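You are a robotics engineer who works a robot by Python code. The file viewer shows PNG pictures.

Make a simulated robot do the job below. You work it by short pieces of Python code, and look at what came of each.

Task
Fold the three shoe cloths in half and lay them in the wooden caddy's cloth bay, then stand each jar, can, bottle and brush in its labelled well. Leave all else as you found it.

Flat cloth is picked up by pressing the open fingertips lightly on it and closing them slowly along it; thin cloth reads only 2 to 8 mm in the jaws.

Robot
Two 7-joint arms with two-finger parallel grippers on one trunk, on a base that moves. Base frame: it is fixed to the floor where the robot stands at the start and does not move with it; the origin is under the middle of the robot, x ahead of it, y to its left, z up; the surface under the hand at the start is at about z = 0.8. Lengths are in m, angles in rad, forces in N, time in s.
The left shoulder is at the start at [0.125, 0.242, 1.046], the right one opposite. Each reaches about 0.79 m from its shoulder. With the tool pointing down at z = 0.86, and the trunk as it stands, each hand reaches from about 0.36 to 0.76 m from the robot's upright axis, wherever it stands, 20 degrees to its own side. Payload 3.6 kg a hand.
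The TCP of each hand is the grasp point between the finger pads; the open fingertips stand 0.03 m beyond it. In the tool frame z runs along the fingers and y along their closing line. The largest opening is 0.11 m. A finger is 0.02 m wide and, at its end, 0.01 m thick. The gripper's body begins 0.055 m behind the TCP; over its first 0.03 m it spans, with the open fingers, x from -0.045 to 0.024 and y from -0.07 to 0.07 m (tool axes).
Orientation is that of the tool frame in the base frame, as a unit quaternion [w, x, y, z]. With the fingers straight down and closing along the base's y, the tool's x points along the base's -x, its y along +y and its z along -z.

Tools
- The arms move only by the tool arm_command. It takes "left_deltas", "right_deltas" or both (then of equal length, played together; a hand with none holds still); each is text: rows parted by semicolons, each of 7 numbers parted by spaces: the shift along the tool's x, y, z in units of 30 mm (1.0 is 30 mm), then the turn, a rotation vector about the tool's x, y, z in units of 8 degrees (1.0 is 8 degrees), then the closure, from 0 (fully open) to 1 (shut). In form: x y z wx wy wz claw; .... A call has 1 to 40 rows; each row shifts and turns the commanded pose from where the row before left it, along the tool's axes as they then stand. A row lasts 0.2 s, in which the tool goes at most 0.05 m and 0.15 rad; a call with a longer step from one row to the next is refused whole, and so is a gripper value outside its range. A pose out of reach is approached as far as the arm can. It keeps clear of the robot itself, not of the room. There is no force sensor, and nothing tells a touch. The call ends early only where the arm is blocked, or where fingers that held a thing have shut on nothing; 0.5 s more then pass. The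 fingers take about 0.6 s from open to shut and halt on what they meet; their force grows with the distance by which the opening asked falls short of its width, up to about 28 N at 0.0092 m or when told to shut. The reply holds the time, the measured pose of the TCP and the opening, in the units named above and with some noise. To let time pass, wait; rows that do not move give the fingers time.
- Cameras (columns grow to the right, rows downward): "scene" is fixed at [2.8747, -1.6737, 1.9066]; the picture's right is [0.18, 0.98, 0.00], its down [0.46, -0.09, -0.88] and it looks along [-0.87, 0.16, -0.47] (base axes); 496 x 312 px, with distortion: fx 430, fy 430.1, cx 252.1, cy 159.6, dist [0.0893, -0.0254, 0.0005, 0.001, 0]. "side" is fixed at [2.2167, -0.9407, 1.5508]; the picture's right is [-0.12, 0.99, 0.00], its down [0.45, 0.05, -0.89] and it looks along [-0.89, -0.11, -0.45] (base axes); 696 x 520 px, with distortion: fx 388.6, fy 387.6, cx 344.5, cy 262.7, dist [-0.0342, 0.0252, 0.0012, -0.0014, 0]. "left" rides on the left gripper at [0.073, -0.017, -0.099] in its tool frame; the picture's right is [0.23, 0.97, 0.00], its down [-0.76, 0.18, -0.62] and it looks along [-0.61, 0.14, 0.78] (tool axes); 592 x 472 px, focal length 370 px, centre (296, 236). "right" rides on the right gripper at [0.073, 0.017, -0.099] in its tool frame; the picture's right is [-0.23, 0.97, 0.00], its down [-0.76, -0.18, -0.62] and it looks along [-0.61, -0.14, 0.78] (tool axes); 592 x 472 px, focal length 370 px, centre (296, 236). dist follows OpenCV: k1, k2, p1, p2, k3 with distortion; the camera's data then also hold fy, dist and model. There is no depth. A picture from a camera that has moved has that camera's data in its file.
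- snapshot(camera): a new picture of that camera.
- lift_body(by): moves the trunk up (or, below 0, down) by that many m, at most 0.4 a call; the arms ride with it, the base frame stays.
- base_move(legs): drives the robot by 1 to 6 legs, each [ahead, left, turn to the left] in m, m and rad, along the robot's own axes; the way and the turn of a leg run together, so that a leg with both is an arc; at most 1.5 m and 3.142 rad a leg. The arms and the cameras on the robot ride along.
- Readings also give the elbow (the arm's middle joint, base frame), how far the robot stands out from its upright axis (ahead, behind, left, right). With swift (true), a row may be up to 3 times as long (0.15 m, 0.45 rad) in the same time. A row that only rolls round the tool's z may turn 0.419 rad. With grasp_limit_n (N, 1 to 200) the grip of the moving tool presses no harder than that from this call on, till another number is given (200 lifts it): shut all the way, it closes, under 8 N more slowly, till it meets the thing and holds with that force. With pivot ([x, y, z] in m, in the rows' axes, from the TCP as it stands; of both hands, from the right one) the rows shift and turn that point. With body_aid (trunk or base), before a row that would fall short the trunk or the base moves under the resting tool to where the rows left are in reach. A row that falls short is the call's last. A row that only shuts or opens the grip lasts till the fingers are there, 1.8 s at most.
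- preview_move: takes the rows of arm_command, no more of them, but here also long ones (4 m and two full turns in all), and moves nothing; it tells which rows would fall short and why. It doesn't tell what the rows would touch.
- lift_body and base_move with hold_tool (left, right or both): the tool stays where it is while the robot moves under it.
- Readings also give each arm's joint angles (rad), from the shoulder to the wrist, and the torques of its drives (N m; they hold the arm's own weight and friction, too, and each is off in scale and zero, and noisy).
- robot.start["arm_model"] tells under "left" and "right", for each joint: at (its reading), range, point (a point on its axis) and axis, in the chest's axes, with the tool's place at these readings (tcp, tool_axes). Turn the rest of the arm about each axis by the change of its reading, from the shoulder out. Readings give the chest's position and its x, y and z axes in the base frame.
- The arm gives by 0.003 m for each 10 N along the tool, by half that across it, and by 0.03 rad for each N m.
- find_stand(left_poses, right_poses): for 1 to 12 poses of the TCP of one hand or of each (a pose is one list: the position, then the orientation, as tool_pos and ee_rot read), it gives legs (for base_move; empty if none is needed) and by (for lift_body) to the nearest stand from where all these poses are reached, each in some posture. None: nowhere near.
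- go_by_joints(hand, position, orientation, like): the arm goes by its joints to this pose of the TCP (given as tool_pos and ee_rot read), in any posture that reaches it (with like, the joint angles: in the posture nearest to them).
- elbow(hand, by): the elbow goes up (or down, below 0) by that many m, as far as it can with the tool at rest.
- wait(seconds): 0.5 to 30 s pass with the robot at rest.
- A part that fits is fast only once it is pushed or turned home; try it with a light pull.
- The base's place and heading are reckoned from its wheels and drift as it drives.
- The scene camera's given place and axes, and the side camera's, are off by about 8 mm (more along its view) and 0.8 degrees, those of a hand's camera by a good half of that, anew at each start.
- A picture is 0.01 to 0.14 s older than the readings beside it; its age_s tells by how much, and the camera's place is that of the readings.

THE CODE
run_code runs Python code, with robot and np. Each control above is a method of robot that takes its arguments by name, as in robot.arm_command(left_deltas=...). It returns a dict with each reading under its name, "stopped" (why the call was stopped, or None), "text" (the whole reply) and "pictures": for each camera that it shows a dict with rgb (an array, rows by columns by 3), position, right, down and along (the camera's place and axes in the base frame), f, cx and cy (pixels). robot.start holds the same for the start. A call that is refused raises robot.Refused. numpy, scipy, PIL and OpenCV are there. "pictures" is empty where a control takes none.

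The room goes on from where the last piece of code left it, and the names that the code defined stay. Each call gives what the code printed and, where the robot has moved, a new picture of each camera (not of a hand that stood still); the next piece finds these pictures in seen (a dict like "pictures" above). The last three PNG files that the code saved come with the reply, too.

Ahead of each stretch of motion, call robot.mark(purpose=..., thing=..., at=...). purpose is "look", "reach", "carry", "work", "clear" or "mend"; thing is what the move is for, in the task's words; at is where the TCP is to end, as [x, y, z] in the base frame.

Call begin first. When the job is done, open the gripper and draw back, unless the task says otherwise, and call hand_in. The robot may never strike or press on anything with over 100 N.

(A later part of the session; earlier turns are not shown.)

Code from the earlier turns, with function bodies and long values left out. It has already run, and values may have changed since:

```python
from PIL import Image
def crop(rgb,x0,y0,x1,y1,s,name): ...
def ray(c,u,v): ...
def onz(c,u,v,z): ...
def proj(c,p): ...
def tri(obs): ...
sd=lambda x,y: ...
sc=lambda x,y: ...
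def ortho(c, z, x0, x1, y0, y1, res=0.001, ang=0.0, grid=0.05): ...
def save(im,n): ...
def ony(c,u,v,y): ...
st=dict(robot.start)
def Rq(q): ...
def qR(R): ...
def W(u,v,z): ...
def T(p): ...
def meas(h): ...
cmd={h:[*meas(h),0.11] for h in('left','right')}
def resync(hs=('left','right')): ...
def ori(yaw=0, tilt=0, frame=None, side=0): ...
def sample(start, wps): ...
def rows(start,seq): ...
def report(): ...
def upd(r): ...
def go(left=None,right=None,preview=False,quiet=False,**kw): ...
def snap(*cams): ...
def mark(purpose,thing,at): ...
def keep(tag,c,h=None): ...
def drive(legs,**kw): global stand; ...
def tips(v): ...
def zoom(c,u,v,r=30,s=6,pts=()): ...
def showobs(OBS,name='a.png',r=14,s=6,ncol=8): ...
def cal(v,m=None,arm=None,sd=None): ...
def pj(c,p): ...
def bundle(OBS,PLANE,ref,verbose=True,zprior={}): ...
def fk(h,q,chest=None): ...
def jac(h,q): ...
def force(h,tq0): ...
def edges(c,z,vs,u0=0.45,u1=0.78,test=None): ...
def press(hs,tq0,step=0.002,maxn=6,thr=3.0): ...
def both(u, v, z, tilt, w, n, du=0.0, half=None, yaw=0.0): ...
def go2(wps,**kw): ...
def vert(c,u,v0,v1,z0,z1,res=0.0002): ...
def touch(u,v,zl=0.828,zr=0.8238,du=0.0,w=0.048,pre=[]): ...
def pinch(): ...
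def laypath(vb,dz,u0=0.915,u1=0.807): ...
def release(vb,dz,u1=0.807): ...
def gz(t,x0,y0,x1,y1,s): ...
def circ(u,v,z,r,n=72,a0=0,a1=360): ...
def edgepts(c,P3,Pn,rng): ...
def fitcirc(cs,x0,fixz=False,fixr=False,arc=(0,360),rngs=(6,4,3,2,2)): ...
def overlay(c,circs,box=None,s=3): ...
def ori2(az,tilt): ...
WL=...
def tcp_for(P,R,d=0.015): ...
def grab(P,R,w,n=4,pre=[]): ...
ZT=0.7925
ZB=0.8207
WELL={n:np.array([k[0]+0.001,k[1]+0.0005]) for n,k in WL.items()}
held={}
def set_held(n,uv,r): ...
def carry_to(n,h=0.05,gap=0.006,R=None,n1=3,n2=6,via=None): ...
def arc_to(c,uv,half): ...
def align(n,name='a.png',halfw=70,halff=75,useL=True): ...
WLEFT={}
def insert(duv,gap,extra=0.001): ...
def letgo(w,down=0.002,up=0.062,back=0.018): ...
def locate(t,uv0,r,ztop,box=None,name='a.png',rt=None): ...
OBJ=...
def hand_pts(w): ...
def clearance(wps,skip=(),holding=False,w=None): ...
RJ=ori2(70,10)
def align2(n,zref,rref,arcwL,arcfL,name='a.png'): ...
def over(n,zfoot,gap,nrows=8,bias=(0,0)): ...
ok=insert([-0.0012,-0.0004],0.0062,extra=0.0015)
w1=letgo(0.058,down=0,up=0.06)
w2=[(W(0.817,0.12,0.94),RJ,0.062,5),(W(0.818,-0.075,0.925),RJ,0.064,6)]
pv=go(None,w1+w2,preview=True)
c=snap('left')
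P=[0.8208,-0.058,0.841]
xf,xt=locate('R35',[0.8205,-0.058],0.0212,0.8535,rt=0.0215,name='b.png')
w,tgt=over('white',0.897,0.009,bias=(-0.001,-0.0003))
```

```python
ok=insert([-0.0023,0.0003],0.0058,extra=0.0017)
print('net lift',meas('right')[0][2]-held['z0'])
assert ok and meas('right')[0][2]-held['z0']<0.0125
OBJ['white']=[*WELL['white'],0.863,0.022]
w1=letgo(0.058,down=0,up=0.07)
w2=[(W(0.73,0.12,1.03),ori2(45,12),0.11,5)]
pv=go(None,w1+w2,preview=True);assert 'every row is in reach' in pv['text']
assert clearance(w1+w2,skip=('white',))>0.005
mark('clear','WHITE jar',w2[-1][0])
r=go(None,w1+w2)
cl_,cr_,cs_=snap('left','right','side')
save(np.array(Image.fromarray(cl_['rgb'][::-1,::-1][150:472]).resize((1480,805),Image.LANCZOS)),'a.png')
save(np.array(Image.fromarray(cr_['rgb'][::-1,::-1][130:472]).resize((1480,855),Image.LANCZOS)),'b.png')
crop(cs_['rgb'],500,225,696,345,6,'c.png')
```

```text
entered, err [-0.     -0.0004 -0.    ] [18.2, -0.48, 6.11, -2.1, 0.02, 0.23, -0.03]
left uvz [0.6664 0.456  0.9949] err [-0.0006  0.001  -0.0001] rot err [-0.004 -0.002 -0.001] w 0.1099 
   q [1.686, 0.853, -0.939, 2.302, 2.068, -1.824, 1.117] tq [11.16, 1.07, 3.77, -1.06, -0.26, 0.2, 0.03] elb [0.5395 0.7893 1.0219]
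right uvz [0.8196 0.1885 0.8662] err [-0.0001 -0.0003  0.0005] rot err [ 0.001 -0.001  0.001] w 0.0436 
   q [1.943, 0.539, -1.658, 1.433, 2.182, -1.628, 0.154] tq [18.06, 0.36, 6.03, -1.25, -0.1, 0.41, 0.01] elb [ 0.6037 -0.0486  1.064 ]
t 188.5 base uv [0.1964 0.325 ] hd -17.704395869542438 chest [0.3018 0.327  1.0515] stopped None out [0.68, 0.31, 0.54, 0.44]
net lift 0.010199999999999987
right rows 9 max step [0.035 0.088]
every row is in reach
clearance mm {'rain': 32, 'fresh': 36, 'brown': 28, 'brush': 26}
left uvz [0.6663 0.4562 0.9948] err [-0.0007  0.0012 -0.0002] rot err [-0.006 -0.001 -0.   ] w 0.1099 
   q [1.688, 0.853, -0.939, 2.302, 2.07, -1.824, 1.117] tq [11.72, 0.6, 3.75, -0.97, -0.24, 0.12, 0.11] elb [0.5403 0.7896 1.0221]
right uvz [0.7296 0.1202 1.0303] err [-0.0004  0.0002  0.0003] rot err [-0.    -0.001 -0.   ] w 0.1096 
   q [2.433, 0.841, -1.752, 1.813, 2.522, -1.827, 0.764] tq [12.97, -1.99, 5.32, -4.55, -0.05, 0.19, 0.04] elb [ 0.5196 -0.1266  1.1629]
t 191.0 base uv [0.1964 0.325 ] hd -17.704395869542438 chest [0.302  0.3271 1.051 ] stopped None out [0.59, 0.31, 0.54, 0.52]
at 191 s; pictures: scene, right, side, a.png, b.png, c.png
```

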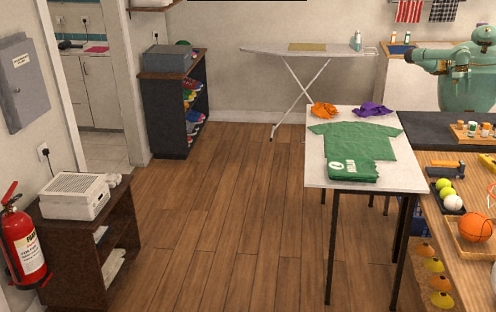

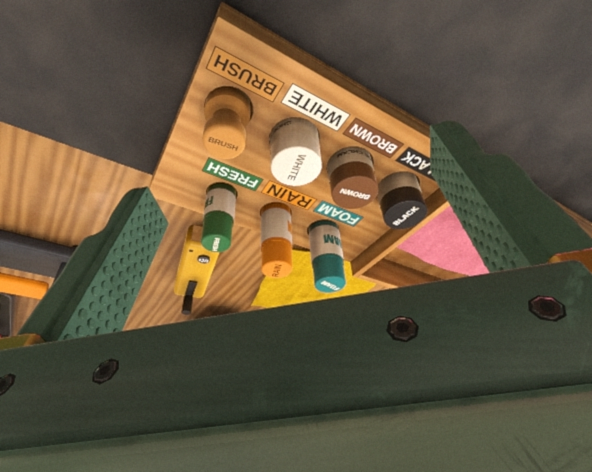

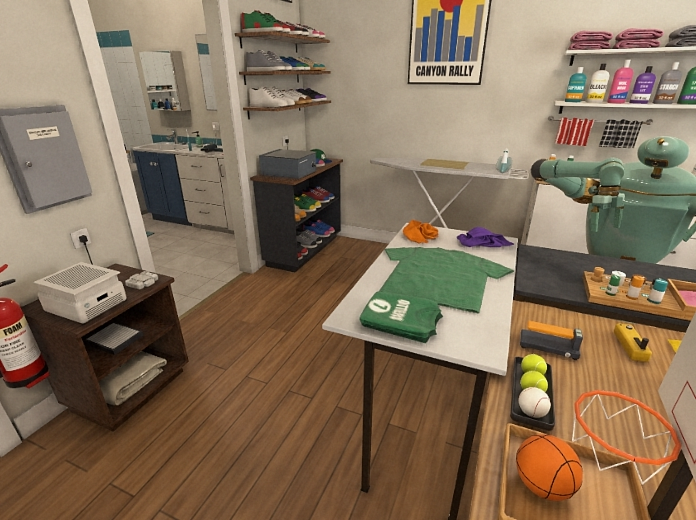

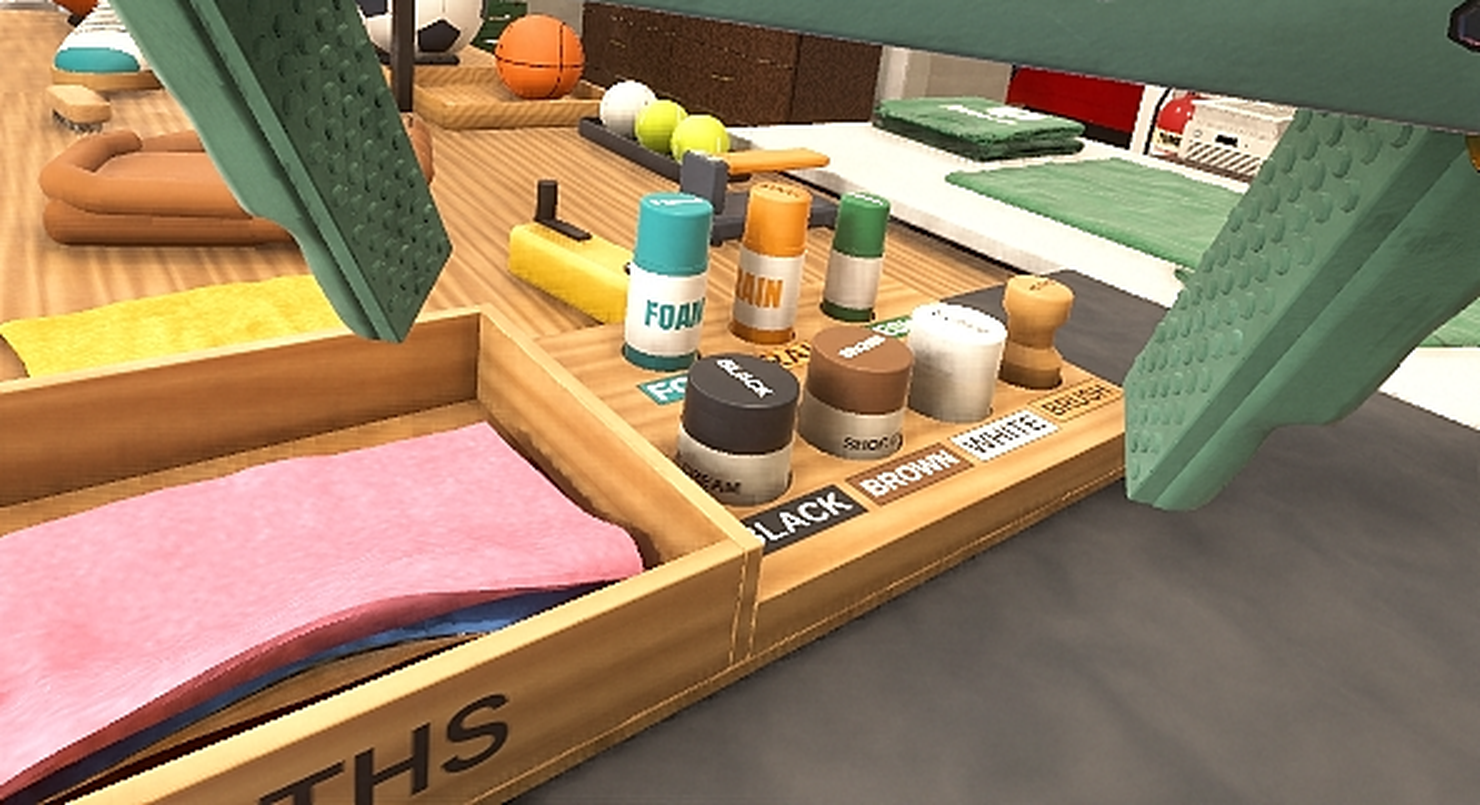

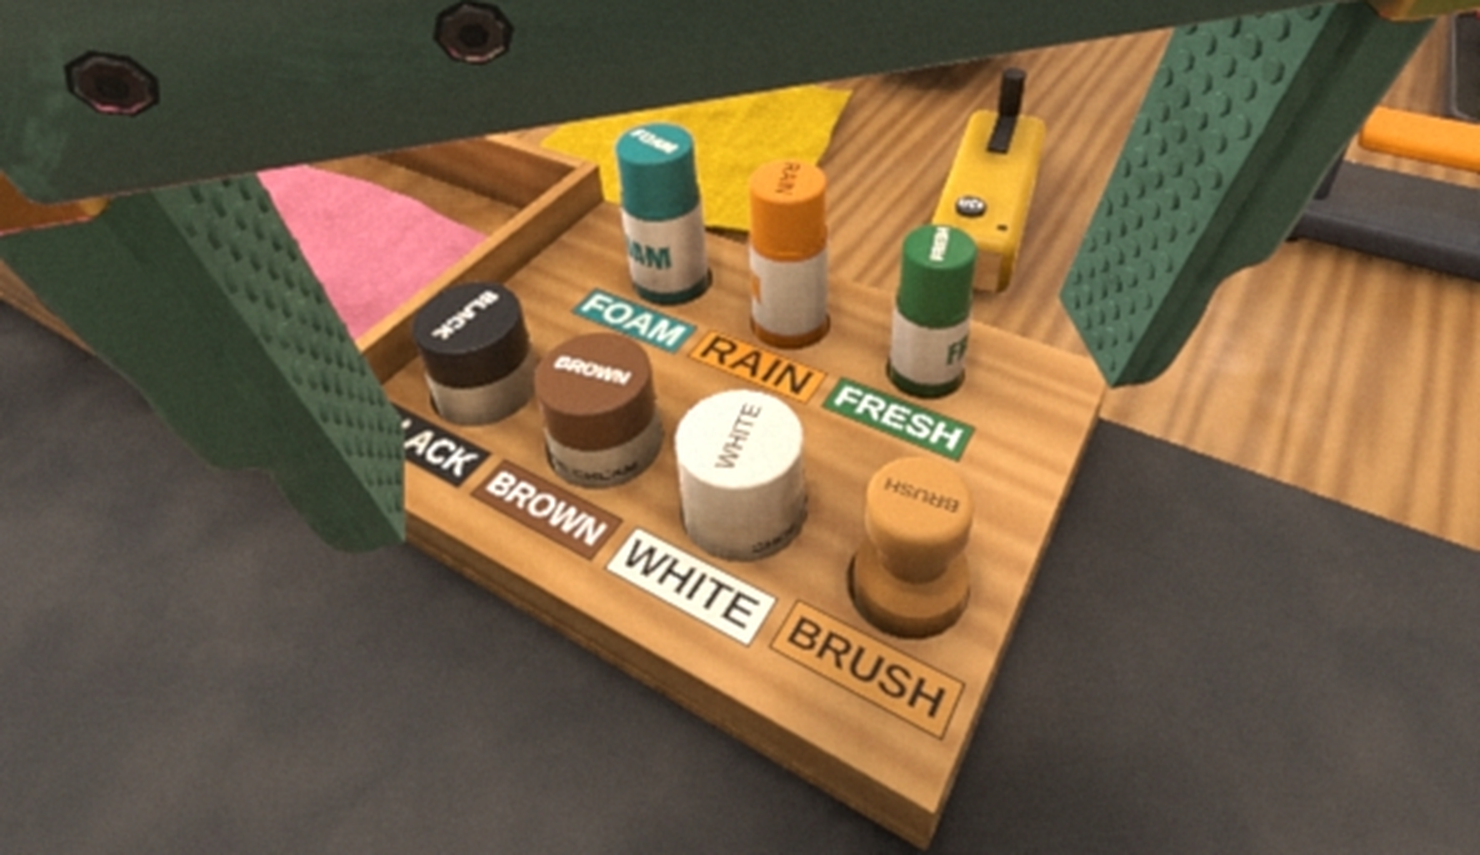

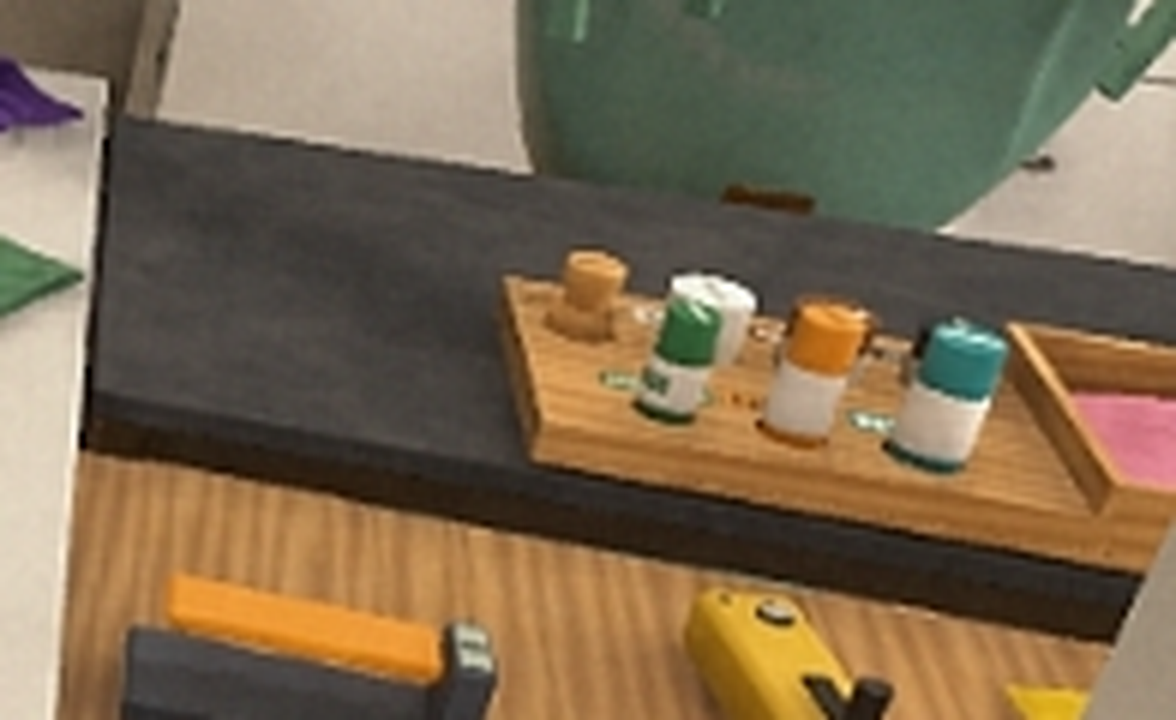

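Request:
hand_in()

```text
Handed in.
```

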